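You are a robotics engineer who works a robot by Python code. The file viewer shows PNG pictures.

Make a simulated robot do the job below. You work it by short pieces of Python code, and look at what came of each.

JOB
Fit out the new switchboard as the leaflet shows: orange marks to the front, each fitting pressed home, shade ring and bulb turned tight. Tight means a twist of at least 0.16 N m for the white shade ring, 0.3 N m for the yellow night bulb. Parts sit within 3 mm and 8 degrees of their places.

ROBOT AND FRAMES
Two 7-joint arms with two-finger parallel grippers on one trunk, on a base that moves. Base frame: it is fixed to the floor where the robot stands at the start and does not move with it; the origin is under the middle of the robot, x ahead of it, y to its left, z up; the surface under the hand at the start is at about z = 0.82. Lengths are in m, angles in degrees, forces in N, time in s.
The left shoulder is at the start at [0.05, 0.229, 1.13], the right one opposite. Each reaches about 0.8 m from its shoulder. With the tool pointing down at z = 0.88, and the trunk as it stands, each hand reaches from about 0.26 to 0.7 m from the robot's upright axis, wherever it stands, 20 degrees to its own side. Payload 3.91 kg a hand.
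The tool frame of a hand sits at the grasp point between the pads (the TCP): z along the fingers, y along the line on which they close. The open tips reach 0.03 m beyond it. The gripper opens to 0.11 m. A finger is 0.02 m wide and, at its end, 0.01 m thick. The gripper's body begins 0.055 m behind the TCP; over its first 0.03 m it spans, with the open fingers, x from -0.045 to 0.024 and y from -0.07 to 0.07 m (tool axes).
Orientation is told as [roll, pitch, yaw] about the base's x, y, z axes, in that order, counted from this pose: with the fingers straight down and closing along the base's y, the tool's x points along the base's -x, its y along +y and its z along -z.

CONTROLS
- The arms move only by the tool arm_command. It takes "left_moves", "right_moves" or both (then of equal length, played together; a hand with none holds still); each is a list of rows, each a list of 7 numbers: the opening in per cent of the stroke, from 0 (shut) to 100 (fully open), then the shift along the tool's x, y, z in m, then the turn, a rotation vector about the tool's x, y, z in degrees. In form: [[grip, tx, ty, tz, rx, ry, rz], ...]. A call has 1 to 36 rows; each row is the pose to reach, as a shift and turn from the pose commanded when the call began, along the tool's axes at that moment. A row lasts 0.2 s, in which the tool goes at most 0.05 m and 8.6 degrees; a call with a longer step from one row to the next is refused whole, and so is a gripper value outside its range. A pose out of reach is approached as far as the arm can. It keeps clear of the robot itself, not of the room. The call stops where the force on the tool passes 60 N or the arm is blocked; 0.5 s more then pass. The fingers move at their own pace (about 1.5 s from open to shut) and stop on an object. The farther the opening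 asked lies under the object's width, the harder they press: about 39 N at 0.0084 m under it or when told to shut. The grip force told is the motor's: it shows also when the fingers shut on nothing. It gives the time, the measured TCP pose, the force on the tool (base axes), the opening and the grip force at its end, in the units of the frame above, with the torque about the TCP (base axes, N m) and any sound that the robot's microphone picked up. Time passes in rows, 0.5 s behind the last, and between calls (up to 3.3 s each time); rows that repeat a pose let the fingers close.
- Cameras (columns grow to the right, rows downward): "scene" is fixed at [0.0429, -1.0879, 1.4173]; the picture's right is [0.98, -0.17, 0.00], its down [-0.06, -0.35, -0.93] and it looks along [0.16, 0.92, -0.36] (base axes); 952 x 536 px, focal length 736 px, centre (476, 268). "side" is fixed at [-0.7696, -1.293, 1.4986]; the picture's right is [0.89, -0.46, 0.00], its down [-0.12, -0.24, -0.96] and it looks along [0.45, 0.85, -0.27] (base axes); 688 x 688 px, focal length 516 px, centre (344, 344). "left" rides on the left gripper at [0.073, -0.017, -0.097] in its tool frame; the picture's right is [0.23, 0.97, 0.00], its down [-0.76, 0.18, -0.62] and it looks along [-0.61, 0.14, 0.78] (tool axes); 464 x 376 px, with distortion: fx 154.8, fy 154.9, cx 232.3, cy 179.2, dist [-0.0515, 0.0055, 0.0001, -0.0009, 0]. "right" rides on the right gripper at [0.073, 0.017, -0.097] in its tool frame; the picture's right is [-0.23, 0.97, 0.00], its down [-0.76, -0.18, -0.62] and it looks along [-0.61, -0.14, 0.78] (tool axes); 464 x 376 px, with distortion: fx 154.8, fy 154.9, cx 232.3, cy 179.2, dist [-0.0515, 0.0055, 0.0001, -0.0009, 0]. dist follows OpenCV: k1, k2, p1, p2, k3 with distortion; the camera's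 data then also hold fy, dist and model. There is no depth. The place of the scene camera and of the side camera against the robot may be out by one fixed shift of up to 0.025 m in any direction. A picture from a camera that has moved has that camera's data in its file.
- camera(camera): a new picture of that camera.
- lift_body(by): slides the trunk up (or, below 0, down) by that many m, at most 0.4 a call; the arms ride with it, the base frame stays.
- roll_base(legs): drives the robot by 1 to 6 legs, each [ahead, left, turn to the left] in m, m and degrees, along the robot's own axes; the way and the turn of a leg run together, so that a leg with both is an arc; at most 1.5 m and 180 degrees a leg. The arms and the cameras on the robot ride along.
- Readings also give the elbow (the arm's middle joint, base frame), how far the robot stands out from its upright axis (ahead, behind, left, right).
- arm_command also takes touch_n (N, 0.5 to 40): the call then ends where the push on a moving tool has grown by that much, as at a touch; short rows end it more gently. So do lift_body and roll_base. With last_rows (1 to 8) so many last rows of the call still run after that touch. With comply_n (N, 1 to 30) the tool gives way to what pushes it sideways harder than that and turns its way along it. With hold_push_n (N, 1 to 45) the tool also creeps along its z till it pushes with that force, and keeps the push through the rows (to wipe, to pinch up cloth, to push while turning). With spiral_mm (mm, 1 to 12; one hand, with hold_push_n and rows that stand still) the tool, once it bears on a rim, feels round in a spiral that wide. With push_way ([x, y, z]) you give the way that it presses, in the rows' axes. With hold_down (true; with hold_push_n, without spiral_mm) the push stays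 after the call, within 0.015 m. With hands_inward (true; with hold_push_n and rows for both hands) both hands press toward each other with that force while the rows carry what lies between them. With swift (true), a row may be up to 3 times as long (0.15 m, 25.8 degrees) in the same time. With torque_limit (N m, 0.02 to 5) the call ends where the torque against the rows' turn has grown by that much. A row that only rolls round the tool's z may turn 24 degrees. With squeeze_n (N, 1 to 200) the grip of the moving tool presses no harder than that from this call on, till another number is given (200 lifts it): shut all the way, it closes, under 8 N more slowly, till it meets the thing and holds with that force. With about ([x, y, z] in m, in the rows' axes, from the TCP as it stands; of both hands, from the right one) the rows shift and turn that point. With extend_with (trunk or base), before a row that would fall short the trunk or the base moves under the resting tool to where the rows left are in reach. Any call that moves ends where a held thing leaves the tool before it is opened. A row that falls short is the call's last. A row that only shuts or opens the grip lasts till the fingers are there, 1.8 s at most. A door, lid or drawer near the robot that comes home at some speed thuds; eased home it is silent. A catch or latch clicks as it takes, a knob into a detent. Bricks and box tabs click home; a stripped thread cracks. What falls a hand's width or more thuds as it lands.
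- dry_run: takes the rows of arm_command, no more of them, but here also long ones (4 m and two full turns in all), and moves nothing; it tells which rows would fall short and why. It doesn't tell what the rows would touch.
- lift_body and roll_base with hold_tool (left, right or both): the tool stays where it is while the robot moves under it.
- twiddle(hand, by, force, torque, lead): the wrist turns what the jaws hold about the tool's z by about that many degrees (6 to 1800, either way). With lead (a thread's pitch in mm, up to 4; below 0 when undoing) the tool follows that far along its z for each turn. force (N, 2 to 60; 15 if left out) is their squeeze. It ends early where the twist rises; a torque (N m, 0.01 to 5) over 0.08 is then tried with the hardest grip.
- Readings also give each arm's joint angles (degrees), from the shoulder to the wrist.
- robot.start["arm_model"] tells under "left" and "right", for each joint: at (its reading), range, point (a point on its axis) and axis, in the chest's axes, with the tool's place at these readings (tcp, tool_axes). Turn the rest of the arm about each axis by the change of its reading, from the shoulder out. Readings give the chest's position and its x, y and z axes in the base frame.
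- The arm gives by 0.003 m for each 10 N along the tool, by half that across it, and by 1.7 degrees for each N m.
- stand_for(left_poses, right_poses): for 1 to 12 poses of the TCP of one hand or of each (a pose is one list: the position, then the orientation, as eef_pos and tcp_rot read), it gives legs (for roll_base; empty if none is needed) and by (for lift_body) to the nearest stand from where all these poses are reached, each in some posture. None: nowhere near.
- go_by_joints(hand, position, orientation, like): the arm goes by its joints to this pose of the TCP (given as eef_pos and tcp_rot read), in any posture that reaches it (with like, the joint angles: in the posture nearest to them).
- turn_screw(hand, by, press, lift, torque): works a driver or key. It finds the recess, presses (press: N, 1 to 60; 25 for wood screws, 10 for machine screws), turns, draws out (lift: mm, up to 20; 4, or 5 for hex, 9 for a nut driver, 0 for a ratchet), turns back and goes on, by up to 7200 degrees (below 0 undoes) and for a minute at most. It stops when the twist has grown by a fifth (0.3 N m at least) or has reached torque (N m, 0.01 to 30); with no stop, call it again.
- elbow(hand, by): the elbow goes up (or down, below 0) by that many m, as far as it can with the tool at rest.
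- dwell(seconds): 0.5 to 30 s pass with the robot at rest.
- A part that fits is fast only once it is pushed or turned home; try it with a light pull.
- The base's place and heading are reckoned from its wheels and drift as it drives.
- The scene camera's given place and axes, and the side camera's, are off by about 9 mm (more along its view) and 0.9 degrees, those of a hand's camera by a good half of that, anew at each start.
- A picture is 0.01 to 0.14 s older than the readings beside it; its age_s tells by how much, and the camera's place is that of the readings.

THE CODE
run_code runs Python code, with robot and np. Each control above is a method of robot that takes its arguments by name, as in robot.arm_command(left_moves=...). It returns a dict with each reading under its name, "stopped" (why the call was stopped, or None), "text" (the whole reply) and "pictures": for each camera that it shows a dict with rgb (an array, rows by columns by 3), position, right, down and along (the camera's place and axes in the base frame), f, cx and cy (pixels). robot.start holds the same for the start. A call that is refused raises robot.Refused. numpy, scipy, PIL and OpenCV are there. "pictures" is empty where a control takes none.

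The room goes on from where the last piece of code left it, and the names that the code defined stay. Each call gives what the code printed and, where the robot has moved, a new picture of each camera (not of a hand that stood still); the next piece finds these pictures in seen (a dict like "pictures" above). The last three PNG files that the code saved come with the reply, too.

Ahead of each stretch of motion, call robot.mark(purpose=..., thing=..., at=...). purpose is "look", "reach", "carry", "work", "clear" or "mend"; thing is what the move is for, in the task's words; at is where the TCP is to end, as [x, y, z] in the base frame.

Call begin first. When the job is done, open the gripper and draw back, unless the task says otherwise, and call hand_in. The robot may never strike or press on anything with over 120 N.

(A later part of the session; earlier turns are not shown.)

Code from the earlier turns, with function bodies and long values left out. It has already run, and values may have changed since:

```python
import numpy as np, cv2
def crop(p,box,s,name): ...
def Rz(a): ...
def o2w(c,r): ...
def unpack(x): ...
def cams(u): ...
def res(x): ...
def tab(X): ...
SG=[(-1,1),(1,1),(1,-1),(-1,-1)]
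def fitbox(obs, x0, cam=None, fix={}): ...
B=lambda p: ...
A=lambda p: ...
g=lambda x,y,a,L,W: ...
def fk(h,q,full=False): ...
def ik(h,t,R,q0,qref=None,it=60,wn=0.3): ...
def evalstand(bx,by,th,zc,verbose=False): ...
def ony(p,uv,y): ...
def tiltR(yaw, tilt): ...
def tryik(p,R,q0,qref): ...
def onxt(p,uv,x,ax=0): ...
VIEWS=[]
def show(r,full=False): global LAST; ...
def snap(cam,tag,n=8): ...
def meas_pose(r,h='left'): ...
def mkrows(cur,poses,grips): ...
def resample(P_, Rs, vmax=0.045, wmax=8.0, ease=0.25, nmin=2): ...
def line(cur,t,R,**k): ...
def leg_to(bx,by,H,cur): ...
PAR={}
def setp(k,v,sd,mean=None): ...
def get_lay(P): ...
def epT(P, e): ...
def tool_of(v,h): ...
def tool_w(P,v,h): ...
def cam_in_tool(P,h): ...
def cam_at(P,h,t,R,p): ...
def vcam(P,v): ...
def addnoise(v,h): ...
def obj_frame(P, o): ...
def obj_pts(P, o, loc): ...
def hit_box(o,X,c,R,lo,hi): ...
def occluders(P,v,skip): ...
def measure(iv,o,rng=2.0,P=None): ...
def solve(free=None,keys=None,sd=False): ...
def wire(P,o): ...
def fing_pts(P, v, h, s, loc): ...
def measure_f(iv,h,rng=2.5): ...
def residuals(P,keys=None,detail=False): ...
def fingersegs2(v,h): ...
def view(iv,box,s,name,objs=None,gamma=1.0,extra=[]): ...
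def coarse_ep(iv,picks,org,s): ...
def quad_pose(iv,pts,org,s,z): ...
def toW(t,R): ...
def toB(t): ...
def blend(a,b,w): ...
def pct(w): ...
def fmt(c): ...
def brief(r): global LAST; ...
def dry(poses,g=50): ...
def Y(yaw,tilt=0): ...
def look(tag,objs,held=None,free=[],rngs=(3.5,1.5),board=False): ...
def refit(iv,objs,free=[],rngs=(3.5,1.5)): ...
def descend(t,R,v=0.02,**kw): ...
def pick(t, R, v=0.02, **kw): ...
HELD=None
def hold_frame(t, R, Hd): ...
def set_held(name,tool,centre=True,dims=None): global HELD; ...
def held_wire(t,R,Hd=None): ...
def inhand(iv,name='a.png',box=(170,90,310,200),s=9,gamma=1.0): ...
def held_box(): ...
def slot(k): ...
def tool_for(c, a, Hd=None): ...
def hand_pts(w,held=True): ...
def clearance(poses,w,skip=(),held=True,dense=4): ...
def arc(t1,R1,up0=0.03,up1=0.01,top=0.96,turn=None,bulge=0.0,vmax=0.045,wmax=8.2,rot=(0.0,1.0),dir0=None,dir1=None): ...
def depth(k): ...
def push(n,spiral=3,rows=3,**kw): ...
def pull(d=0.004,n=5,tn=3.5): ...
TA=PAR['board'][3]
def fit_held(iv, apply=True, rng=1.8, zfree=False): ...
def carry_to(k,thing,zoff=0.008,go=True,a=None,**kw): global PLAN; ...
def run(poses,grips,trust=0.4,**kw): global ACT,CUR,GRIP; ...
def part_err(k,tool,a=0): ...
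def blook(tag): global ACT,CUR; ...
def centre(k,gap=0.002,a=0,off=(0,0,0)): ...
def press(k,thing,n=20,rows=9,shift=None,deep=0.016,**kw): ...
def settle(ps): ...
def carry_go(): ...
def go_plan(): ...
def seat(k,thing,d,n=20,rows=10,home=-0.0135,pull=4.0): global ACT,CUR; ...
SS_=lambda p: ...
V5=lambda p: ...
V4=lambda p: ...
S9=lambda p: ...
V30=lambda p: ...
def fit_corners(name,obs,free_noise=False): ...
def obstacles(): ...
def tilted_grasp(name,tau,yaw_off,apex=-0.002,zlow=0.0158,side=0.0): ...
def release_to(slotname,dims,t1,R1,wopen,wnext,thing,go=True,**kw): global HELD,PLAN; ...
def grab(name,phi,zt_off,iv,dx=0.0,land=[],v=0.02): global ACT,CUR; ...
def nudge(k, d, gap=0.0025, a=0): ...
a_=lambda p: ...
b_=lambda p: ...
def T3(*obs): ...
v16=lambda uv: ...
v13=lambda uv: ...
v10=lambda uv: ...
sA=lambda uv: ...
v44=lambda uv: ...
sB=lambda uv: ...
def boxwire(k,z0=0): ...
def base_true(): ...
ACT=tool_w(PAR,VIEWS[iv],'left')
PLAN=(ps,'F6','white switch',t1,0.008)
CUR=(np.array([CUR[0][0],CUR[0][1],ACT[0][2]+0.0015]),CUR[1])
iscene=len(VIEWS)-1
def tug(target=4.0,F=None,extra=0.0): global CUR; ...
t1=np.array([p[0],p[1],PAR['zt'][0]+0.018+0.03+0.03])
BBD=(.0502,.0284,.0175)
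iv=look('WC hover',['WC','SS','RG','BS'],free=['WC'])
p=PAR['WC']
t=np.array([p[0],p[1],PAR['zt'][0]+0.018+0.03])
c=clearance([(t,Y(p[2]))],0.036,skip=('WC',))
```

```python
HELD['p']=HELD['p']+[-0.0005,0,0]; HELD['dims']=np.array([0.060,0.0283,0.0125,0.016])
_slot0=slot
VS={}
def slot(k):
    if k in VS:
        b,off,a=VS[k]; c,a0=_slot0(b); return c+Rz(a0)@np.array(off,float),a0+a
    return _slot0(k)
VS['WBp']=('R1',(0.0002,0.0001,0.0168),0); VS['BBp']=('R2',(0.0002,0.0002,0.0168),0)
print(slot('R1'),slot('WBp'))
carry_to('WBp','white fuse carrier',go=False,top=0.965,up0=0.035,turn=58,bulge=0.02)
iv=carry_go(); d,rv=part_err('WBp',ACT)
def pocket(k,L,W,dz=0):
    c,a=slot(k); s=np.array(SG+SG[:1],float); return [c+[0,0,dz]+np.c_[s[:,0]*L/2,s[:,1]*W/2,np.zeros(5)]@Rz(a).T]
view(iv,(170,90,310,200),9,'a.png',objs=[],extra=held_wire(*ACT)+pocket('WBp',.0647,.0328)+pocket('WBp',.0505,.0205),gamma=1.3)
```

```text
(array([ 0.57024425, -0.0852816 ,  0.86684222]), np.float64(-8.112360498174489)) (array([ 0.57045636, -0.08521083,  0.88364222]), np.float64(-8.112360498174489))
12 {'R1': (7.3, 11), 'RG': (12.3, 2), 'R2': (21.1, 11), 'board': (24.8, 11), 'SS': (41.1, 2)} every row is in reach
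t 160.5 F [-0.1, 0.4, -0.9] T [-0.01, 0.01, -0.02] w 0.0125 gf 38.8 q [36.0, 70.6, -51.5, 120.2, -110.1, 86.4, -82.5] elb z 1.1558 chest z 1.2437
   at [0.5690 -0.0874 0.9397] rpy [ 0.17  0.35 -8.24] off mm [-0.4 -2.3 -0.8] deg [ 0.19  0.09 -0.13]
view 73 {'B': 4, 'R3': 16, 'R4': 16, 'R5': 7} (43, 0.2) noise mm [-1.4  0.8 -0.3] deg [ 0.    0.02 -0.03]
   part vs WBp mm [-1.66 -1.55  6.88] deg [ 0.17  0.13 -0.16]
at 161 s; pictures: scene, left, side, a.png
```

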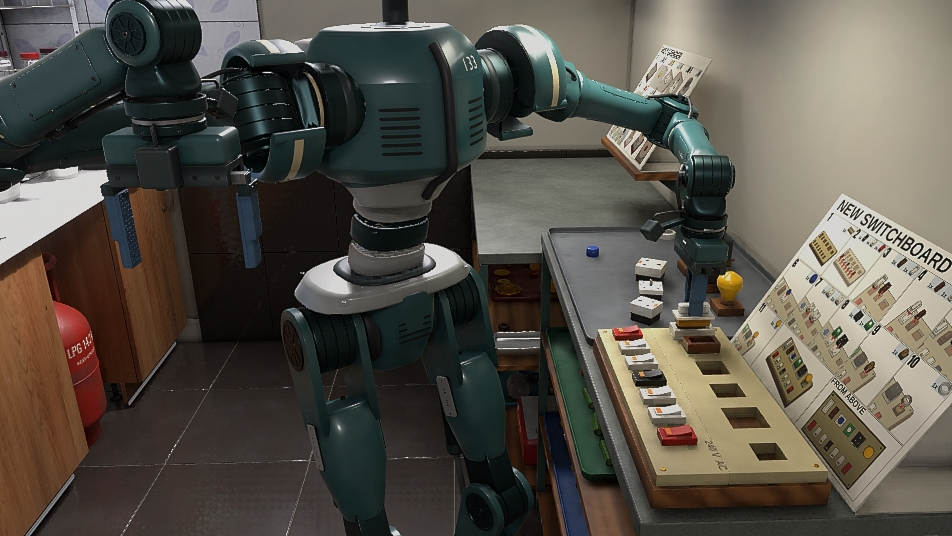

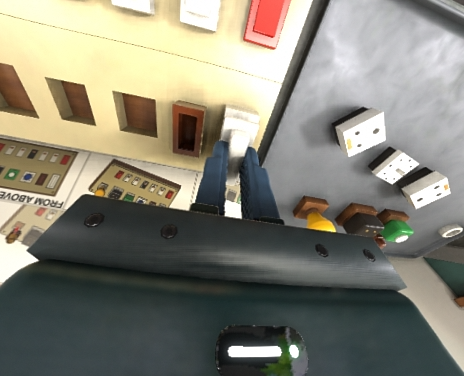

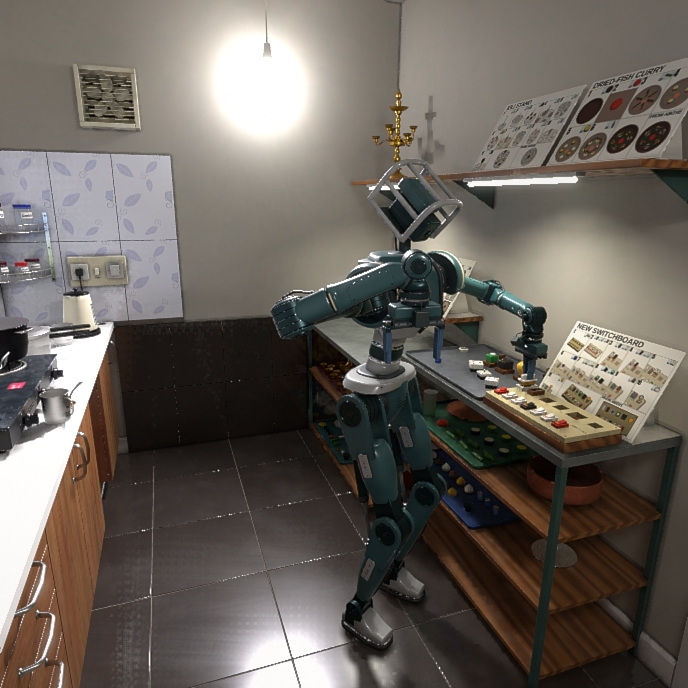

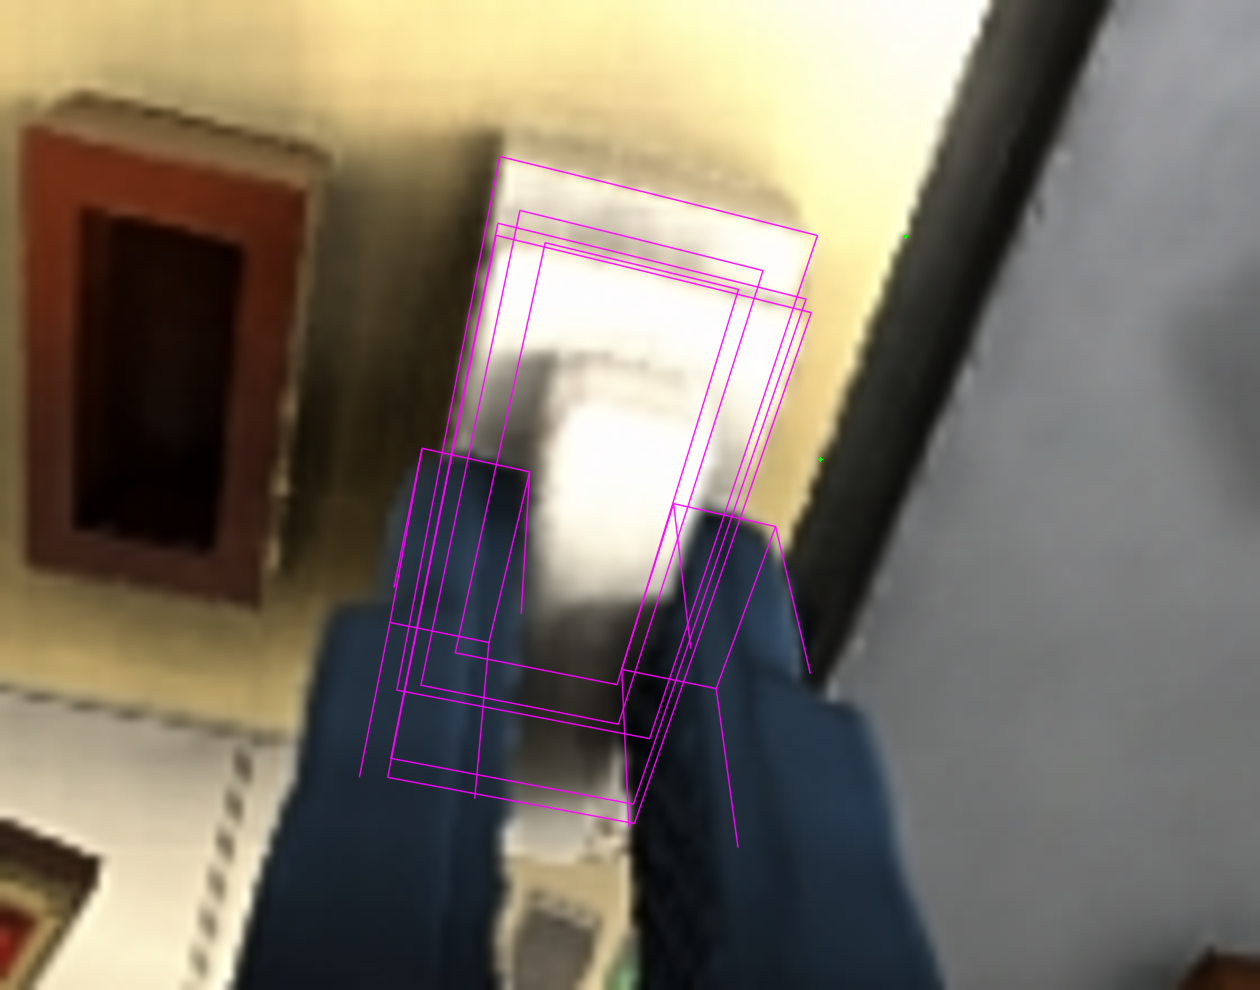

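```python
centre('WBp',gap=0.0035); iv=blook('WBp centred'); d,rv=part_err('WBp',ACT)
if np.hypot(d[0],d[1])<0.002 and d[2]>0.0015: f=seat('WBp','white fuse carrier',d,rows=10,pull=6,home=-0.012)
```

```text
t 161.2 F [0.2, 0.4, 0.5] T [0.01, 0.01, -0.03] w 0.0125 gf 38.7 q [35.6, 70.8, -51.6, 119.8, -110.3, 85.8, -82.9] elb z 1.1562 chest z 1.2437
   at [0.5710 -0.0853 0.9367] rpy [ 0.17  0.32 -8.34] off mm [ 1.5 -0.   0.8] deg [ 0.15  0.05 -0.21]
view 74 {'B': 4, 'R3': 16, 'R4': 16, 'R5': 6} (42, 0.16) noise mm [-1.5 -0.3 -0.5] deg [-0.01  0.02 -0.  ]
   part vs WBp mm [ 0.02 -0.37  3.73] deg [ 0.16  0.1  -0.23]
t 163.4 F [-2.7, 5.1, 20.5] T [0.13, 0.09, 0.0] w 0.0125 gf 38.8 q [34.2, 70.0, -52.5, 118.4, -112.1, 83.9, -83.4] elb z 1.1495 chest z 1.2429 left_mean force: [-1.88, 3.6, 14.66] heard: snap, pop
   at [0.5694 -0.0849 0.9225] rpy [ 0.02  0.27 -8.32] off mm [ -0.1   0.3 -13.7] deg [-0.03  0.01 -0.15]
view 75 {'B': 4, 'R3': 16, 'R4': 16, 'R5': 3} (39, 0.19) noise mm [-0.5 -0.2 -0.8] deg [ 0.02  0.   -0.  ]
   part vs WBp mm [ -0.55  -0.05 -10.73] deg [ 0.04  0.04 -0.21]
t 164.1 F [-1.7, 0.3, -1.8] T [0.05, 0.13, 0.04] w 0.0125 gf 39.0 q [34.5, 70.2, -52.3, 118.7, -111.5, 84.3, -83.3] elb z 1.1516 chest z 1.2439
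   at [0.5706 -0.0863 0.9240] rpy [ 0.16  0.5  -8.29] off mm [ 1.7 -1.2 -0.3] deg [ 0.15  0.22 -0.11]
   pull -1.8 N, rose 1.4 mm
at 164 s; pictures: scene, left, side, a.png
```

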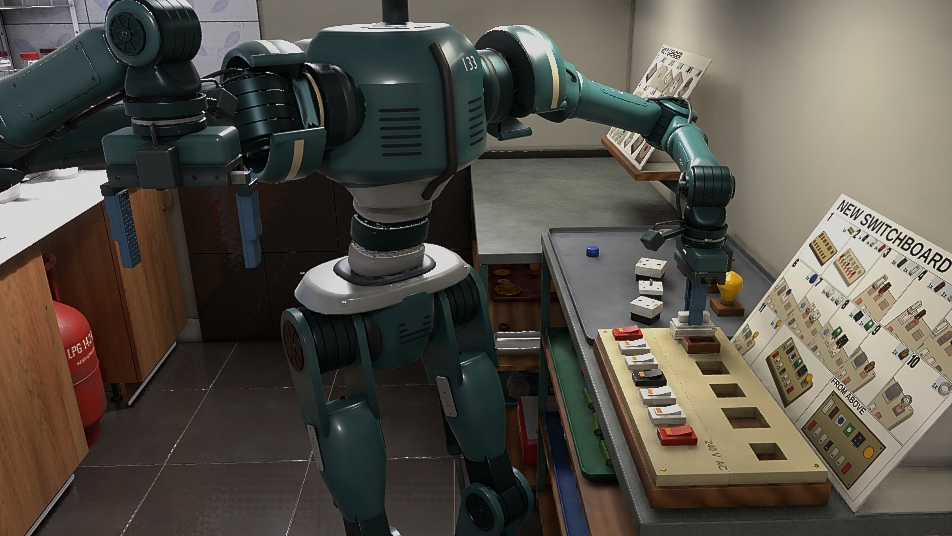

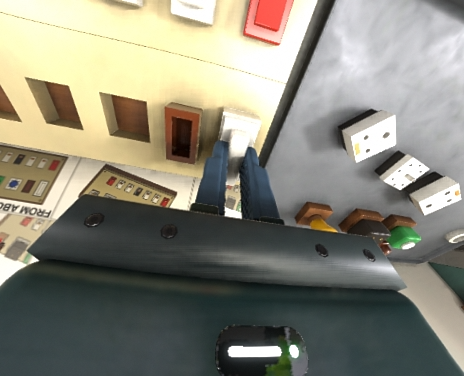

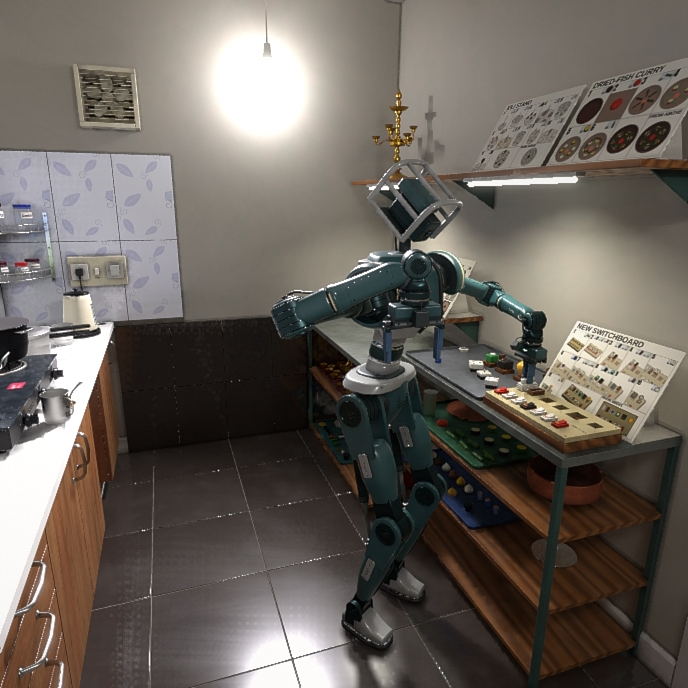

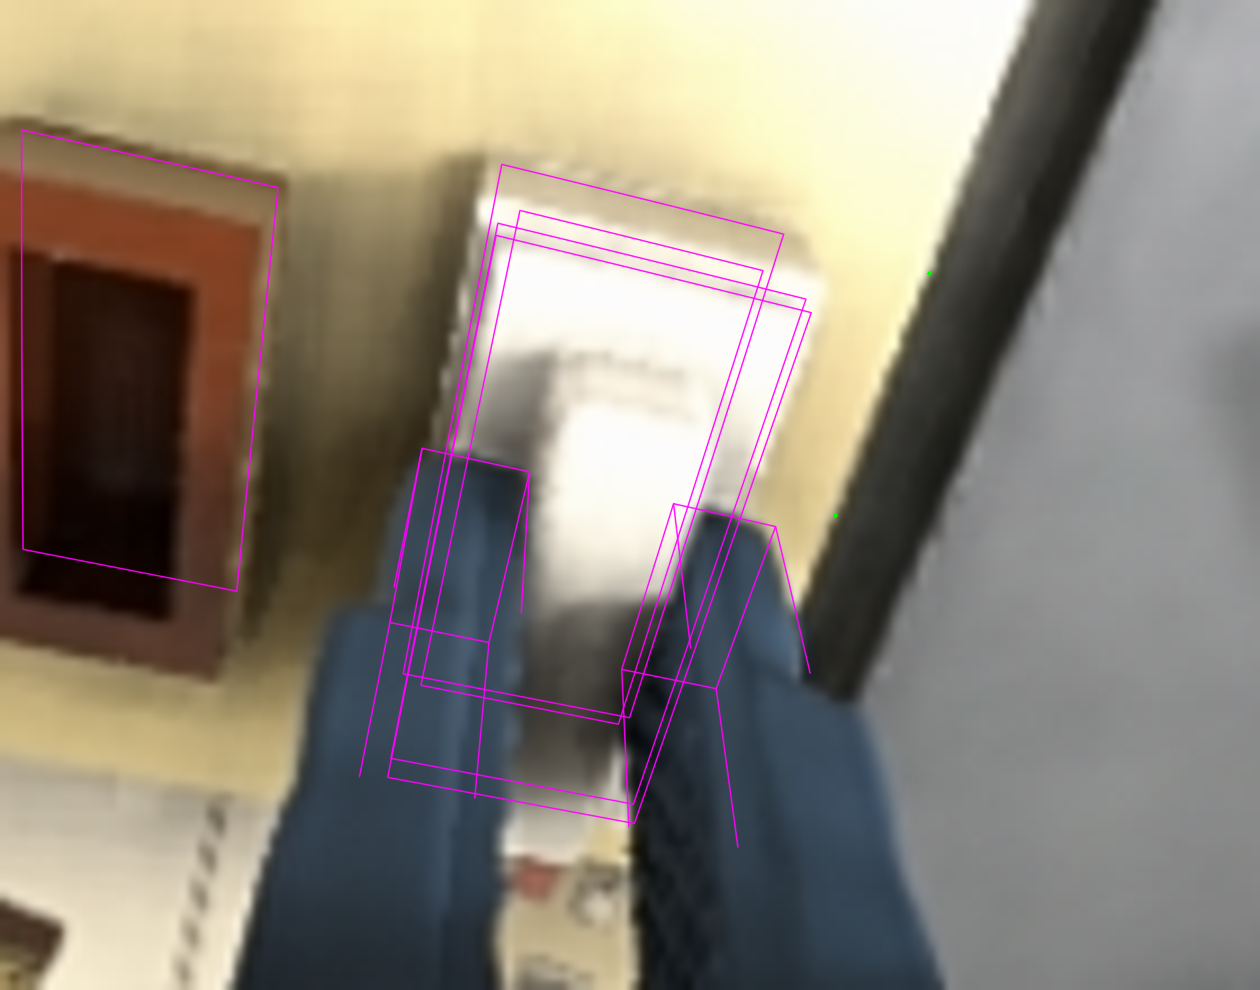

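```python
iv=blook('WBp pulled'); d,rv=part_err('WBp',ACT); CUR=(CUR[0]+[0,0,0.0005],CUR[1])
snap('scene','WC pulled'); isc=len(VIEWS)-1
a=crop(VIEWS[isc]['p'],(660,295,730,360),8,'x.png'); b=crop(VIEWS[iscene+0]['p'],(660,295,730,360),8,'x.png')
view(iv,(170,90,310,200),9,'a.png',objs=[],extra=held_wire(*ACT)+pocket('WBp',.0647,.0328)+pocket('R1',.0647,.0328),gamma=1.3)
view(isc,(660,295,730,360),14,'b.png',objs=[],extra=pocket('WBp',.0647,.0328)+pocket('R1',.0647,.0328))
crop(VIEWS[isc]['p'],(660,295,730,360),14,'c.png')
```

```text
view 76 {'B': 4, 'R3': 16, 'R4': 16, 'R5': 3} (39, 0.17) noise mm [-1.3  0.9 -0.5] deg [ 0.02  0.01 -0.02]
   part vs WBp mm [-0.25 -0.18 -9.04] deg [ 0.18  0.28 -0.2 ]
at 164 s; pictures: a.png, b.png, c.png
```

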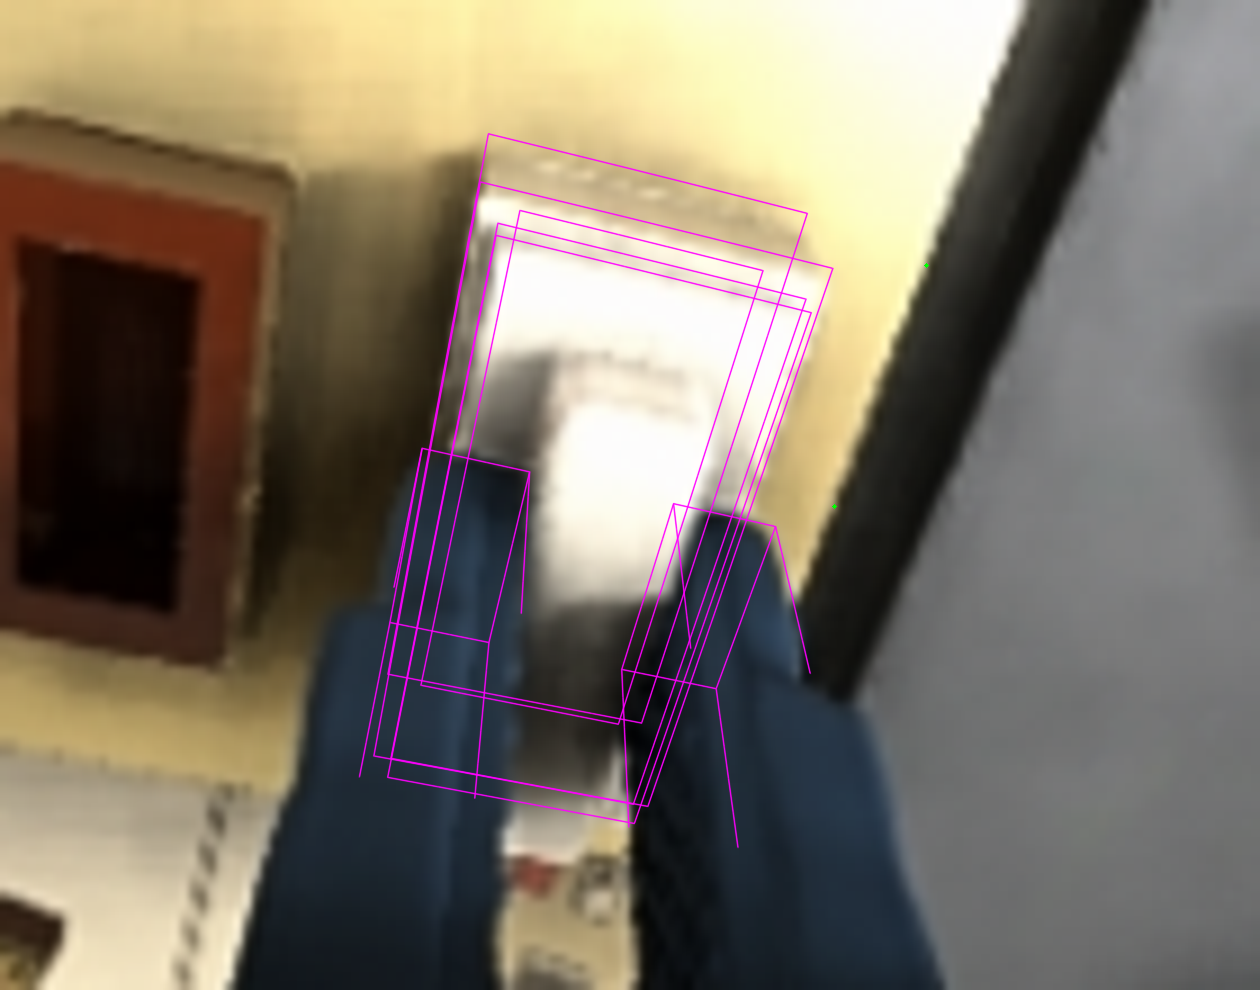

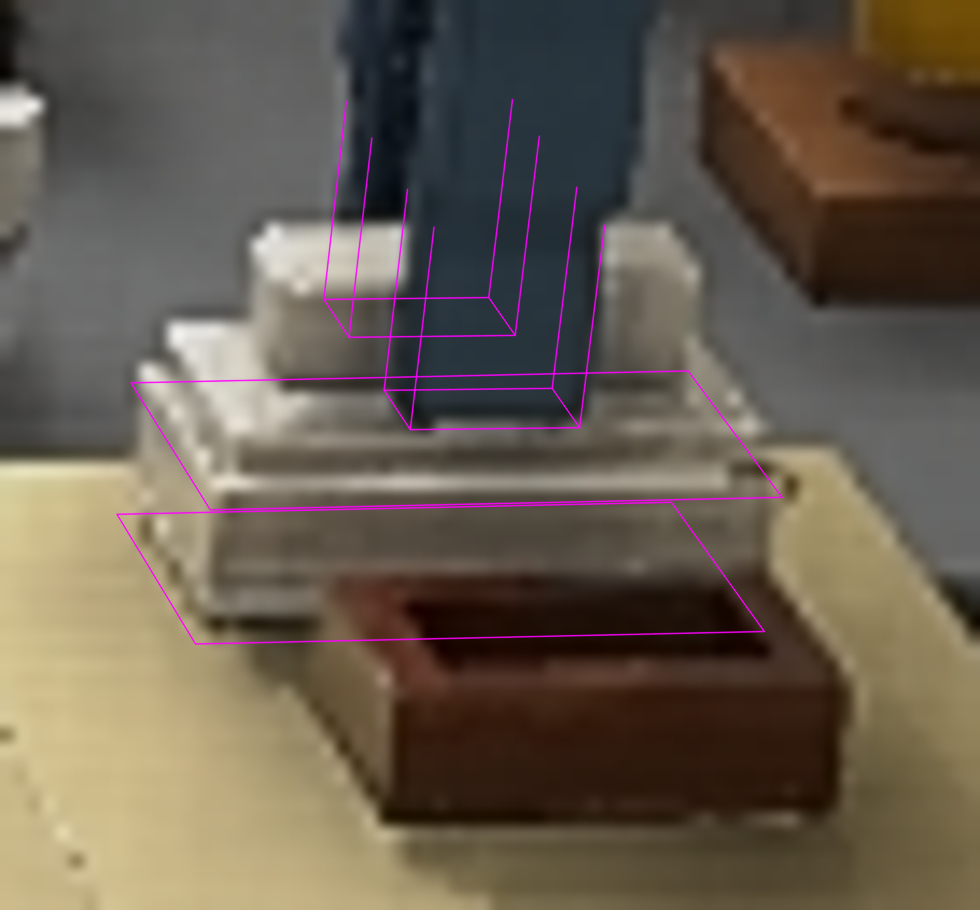

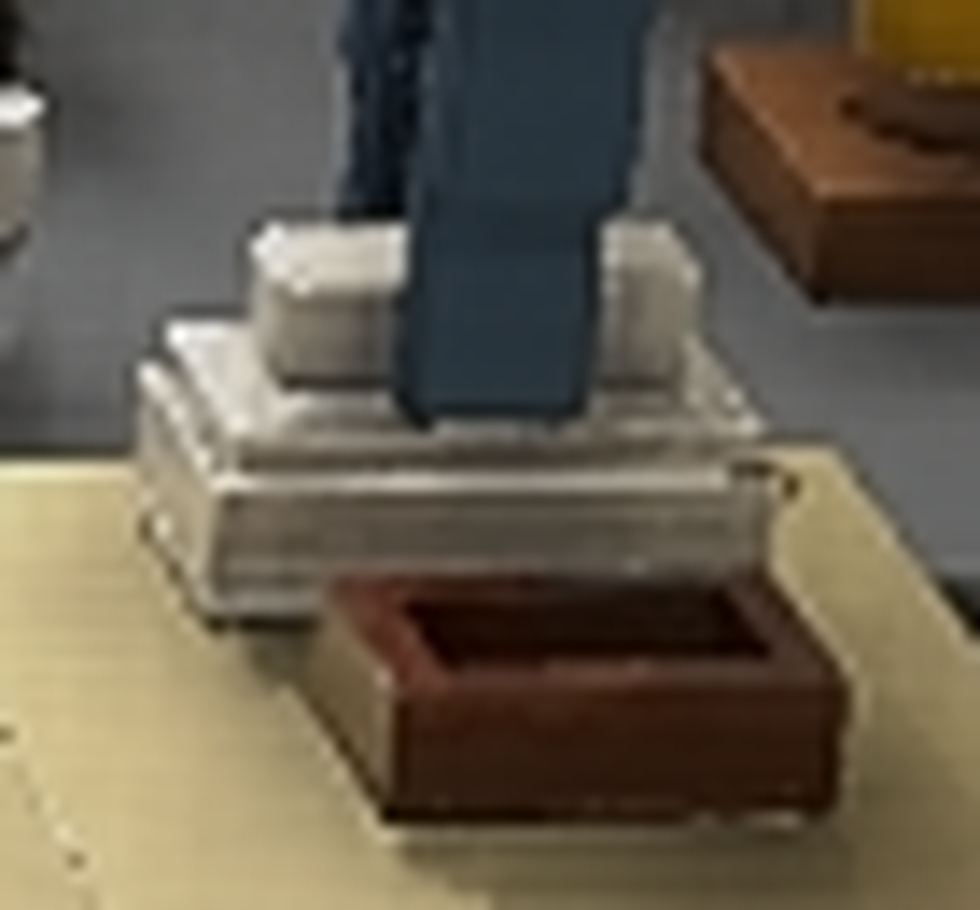

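```python
robot.mark(purpose='mend',thing='white fuse base with its carrier',at=toB(ACT[0]+[0,0,0.017]))
ps=[(CUR[0]+[0,0,z],CUR[1]) for z in (0.003,0.007,0.012,0.0165)]
r=run(ps,0,touch_n=7,trust=0.1); print(r['stopped'])
iv=blook('WBp lifted'); d,rv=part_err('WBp',ACT)
snap('scene','WC lifted'); isc=len(VIEWS)-1
view(iv,(170,90,310,200),9,'a.png',objs=[],extra=held_wire(*ACT)+pocket('R1',.061,.0286),gamma=1.3)
crop(VIEWS[isc]['p'],(660,290,730,360),14,'c.png')
```

```text
t 165.4 F [0.9, -0.5, -1.9] T [-0.02, 0.01, -0.03] w 0.0125 gf 38.7 q [35.8, 71.1, -51.3, 120.2, -109.9, 86.2, -82.9] elb z 1.1592 chest z 1.2442
   at [0.5706 -0.0844 0.9400] rpy [ 0.24  0.28 -8.23] off mm [ 1.3  1.  -0.5] deg [ 0.17 -0.04 -0.03]
None
view 78 {'B': 4, 'R3': 16, 'R4': 16, 'R5': 7} (43, 0.17) noise mm [-1.1 -0.4  0.5] deg [-0.03  0.02 -0.02]
   part vs WBp mm [-0.01  0.44  8.07] deg [ 0.21  0.06 -0.14]
at 166 s; pictures: scene, left, side, a.png, c.png
```

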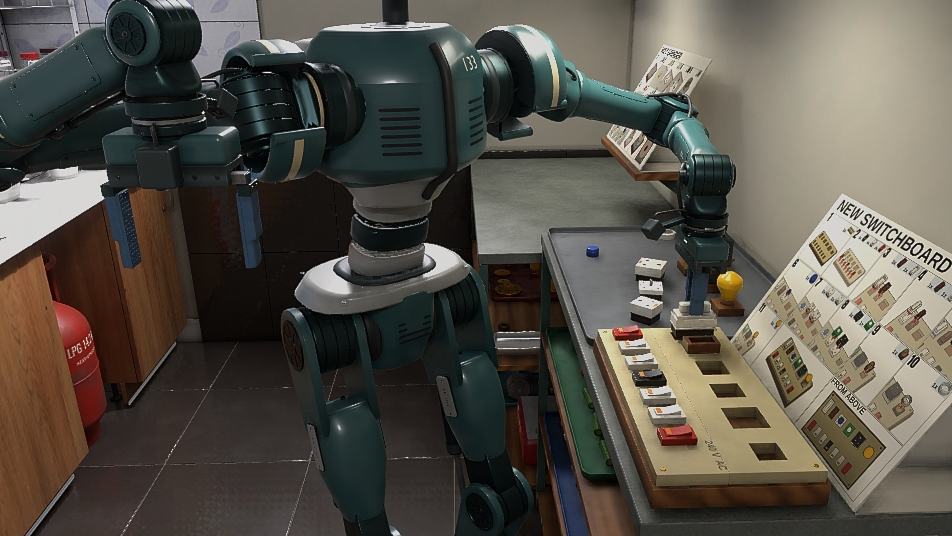

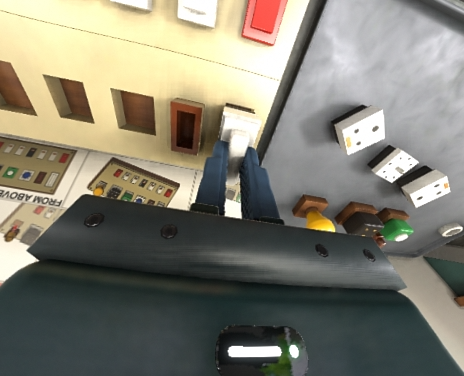

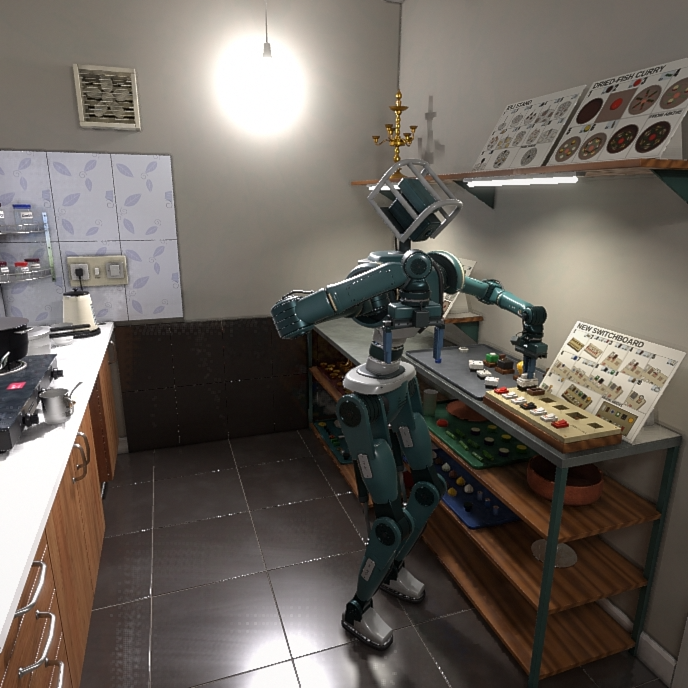

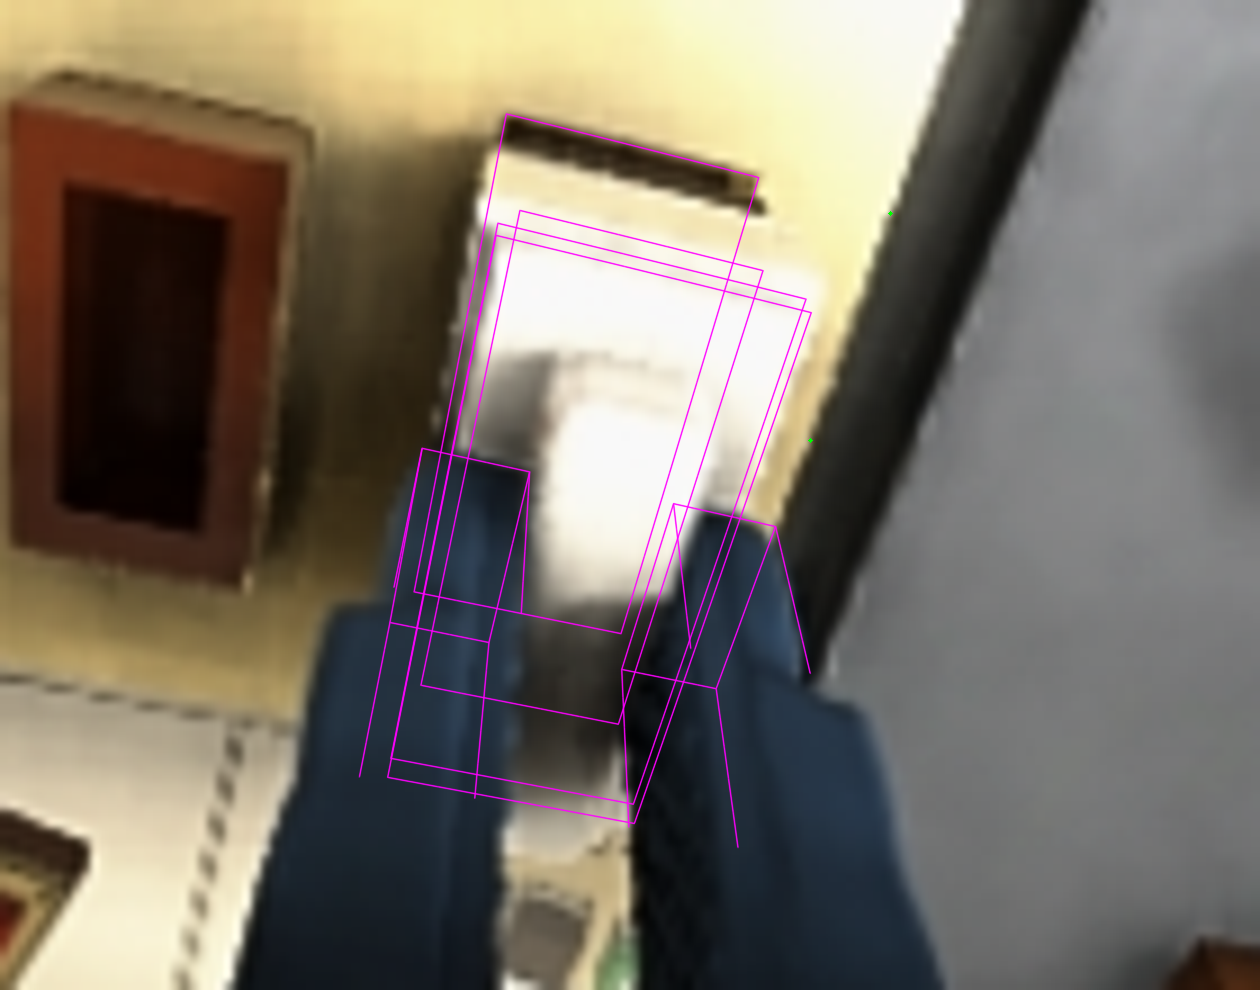

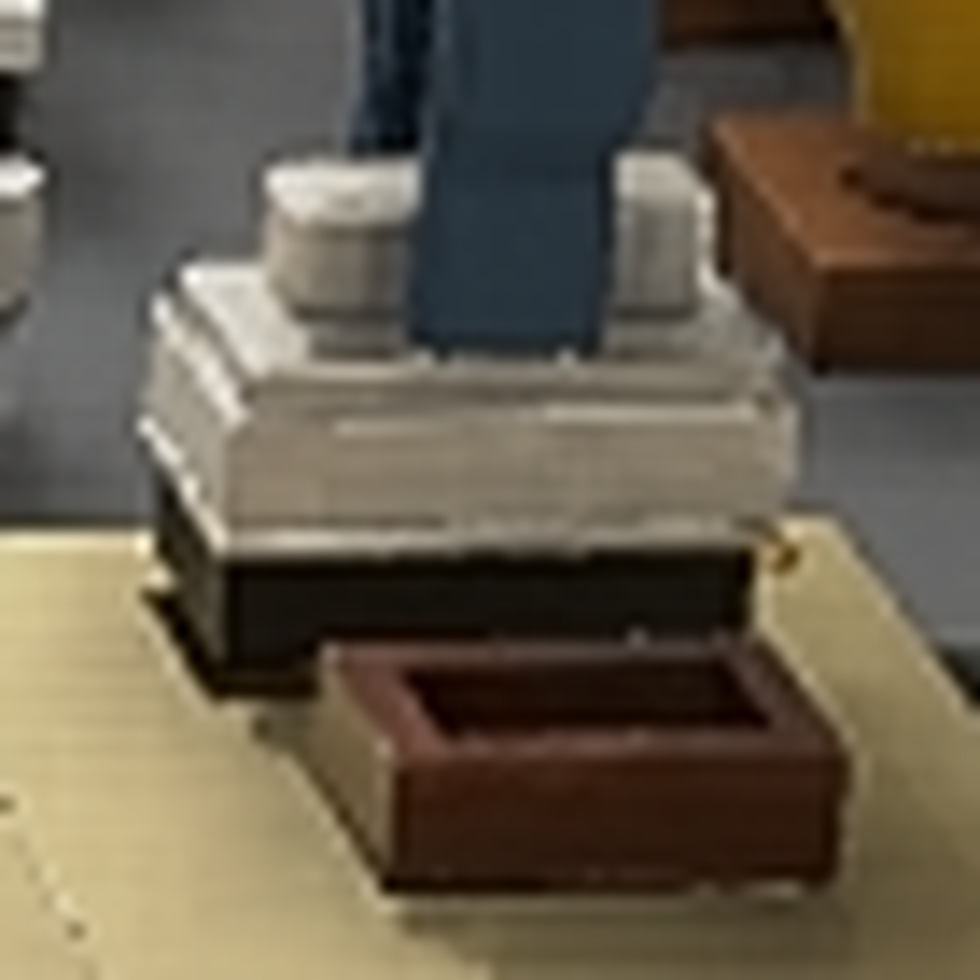

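```python
robot.mark(purpose='mend',thing='white fuse base with its carrier',at=toB(ACT[0]-[0,0,0.019]))
p=(CUR[0]-Rz(TA)@[d[0]+0.0003,0,0],CUR[1]); r=run([p]*10,0,hold_push_n=18)
iv=blook('WBp in 2'); d,rv=part_err('WBp',ACT)
if 'snap' in r['text'] and 'pop' not in r['text']: tug(6,F=r['left_force'][2])
inhand(iv,gamma=1.3)
```

```text
t 167.8 F [-1.0, 3.4, 18.3] T [0.15, 0.15, -0.03] w 0.0125 gf 39.1 q [34.1, 70.0, -52.4, 118.5, -112.2, 83.9, -83.3] elb z 1.152 chest z 1.2438 left_mean force: [-0.81, 2.51, 12.05]
   at [0.5701 -0.0860 0.9221] rpy [-0.05  0.15 -8.23] off mm [  0.9  -1.2 -18.4] deg [-0.16 -0.12 -0.02]
view 80 {'B': 4, 'R3': 16, 'R4': 16, 'R5': 3} (39, 0.25) noise mm [-1.1  0.8 -0.5] deg [ 0.04  0.01 -0.03]
   part vs WBp mm [ -0.35  -0.14 -10.82] deg [-0.01 -0.07 -0.14]
at 168 s; pictures: scene, left, side, a.png
```

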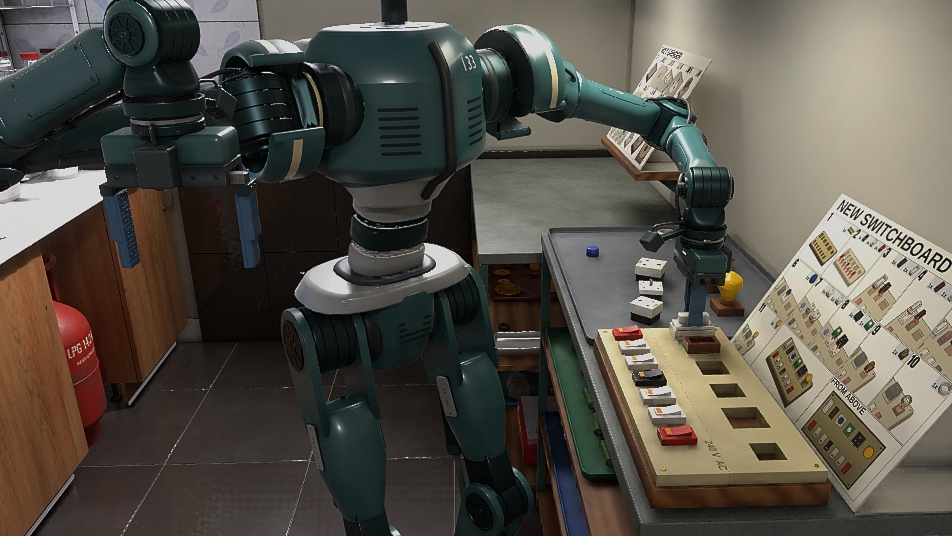

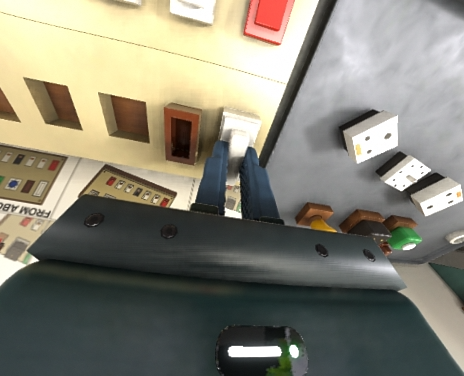

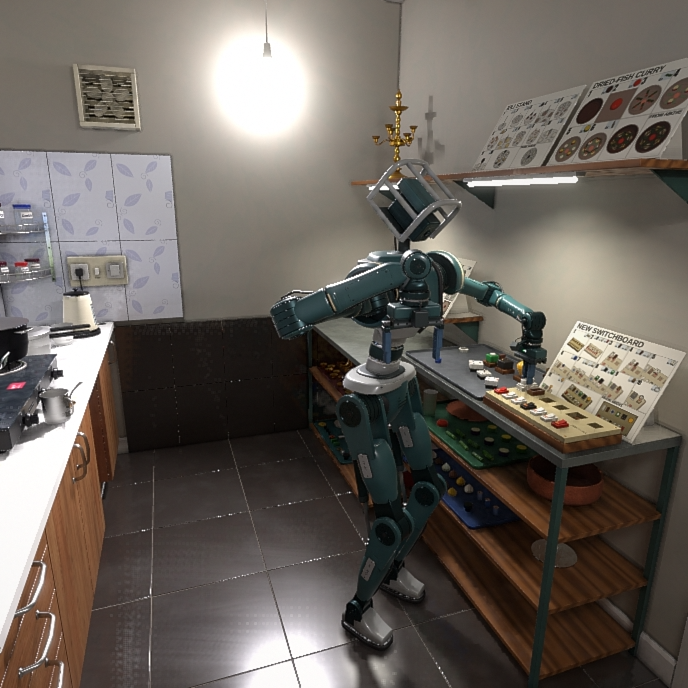

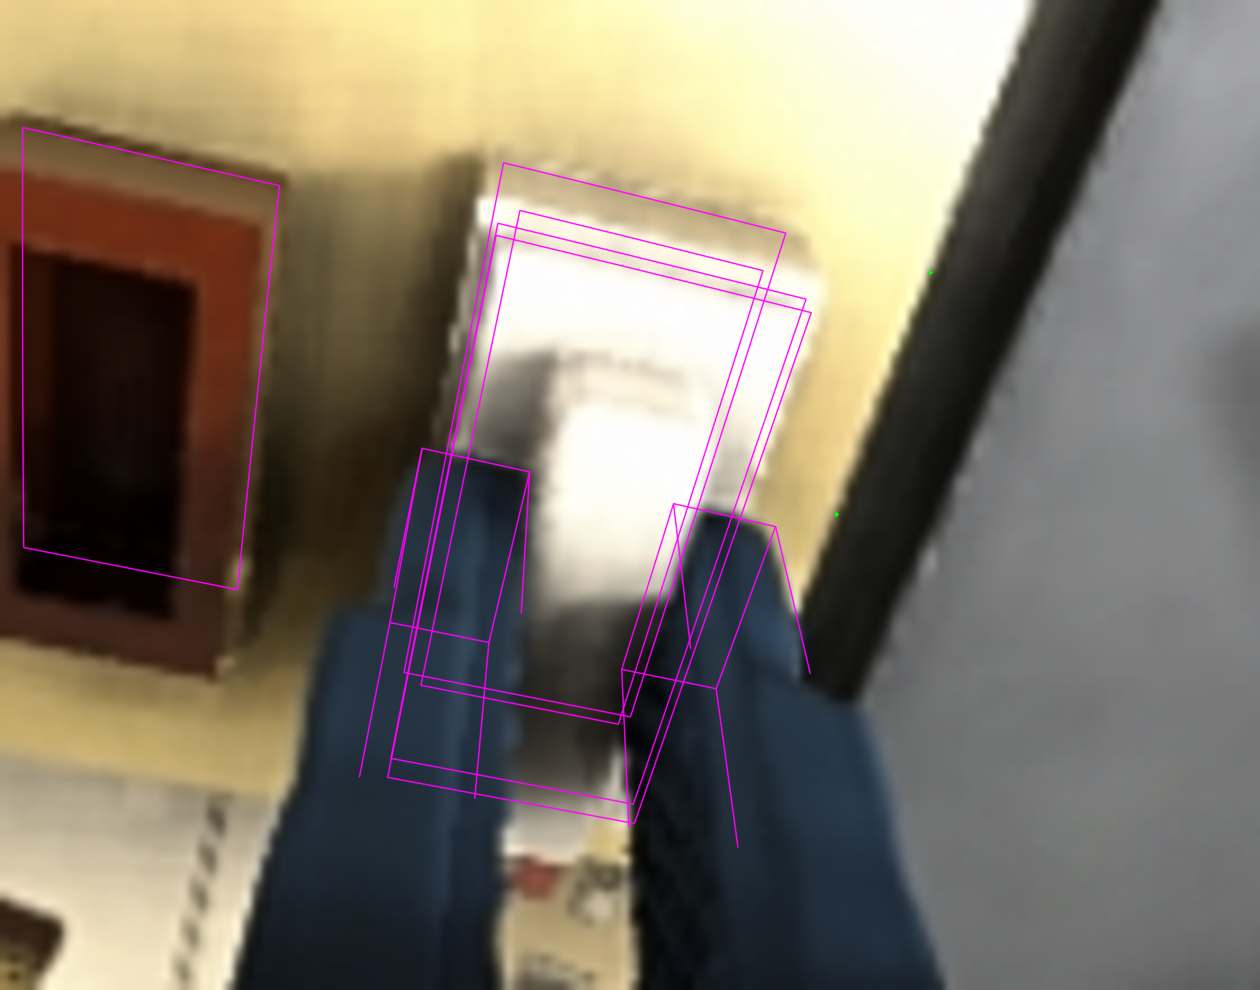

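```python
print(r['text'][-600:])
p=(CUR[0]+[0,0.0005,0],CUR[1]); r=run([p]*4,0,hold_push_n=28)
iv=blook('WBp in 3'); d,rv=part_err('WBp',ACT)
```

```text
t_force: [-0.3, -0.5, 0.1]
right_mean force: [-0.05, 0.01, 0.04]
right_ft_torque: [0.03, 0.01, -0.02]
right_gripper_width: 0.1102
right_grip_force: 0.1
right_joint angles: [113.0, 96.8, -84.9, 128.0, -73.9, 113.3, -105.7]
right_elbow: [-0.3393, -0.2187, 1.239]
left joints allow a turn about the tool's z of: [90.0, -280.0]
trunk travel left (down, up): [-0.463, 0.04]
robot x, y, heading: [0.1153, 0.076, -61.0]
stands out: [0.414, 0.295, 0.584, 0.601]
chest position: [0.1159, 0.0764, 1.2438]
chest axes: [[0.4899, -0.8718, 0.0014], [0.8718, 0.4899, 0.0009], [-0.0014, 0.0008, 1.0]]
stops so far: 1
t 168.8 F [-0.5, 3.6, 28.5] T [0.17, 0.21, 0.05] w 0.0125 gf 39.0 q [34.0, 70.1, -52.4, 118.3, -112.2, 83.7, -83.4] elb z 1.152 chest z 1.2448 left_mean force: [-0.75, 2.86, 26.92]
   at [0.5701 -0.0859 0.9221] rpy [-0.14  0.13 -8.22] off mm [ 1.  -1.3  0.5] deg [-0.23 -0.11 -0.01]
view 81 {'B': 4, 'R3': 16, 'R4': 16, 'R5': 3} (39, 0.21) noise mm [-1.   0.9 -0.5] deg [ 0.04  0.01 -0.03]
   part vs WBp mm [ -0.33  -0.13 -10.84] deg [-0.11 -0.09 -0.14]
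at 169 s; pictures: scene, side
```

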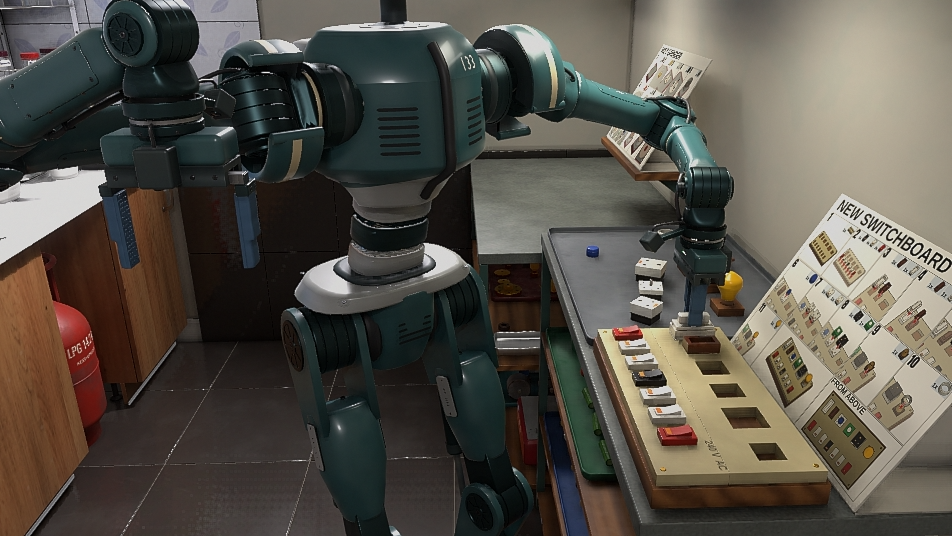

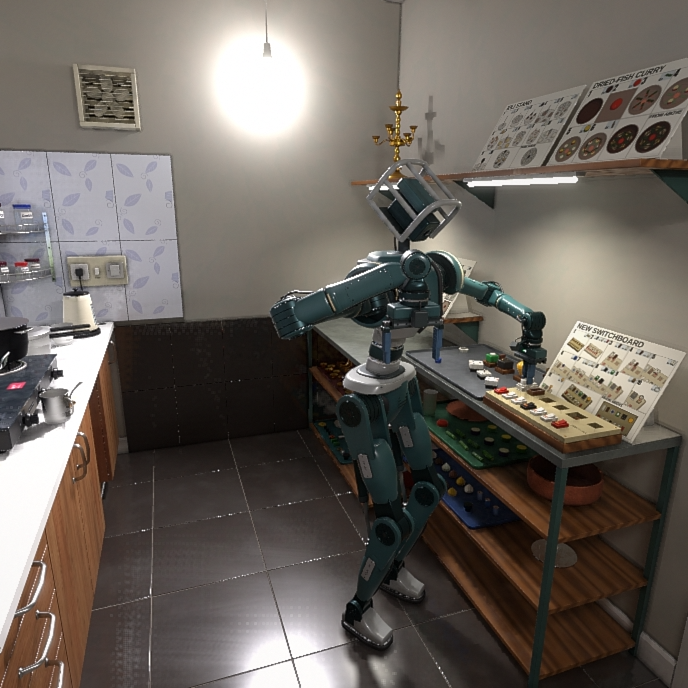

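```python
zin=ACT[0][2]
f,rise=tug(6,F=r['left_force'][2]); iv=blook('WBp pull 2'); d,rv=part_err('WBp',ACT); print(LAST['text'][:300])
```

```text
t 169.5 F [0.3, -0.2, -0.5] T [0.0, 0.01, -0.01] w 0.0125 gf 38.8 q [34.4, 70.2, -52.3, 118.8, -111.9, 84.3, -83.2] elb z 1.152 chest z 1.2441
   at [0.5703 -0.0851 0.9234] rpy [ 0.15  0.27 -8.37] off mm [ 1.2 -0.  -0.8] deg [ 0.12 -0.   -0.15]
   pull -0.5 N, rose 1.3 mm
view 82 {'B': 4, 'R3': 16, 'R4': 16, 'R5': 3} (39, 0.27) noise mm [-0.9 -0.1 -0.3] deg [ 0.    0.01 -0.  ]
   part vs WBp mm [-0.09 -0.   -9.47] deg [ 0.15  0.04 -0.26]
t: 169.5
left_eef_pos: [0.5715, -0.0767, 0.9237]
left_tcp_rot: [0.2, 0.2, -7.7]
left_force: [0.3, -0.2, -0.5]
left_ft_torque: [0.0, 0.01, -0.01]
left_gripper_width: 0.0125
left_grip_force: 38.8
left_joint angles: [34.4, 70.2, -52.3, 118.8, -111.9, 84.3, -83.2]
left_elbow: [0.6291, 0.2145, 1.152]
rig
at 169 s; pictures: scene, side
```

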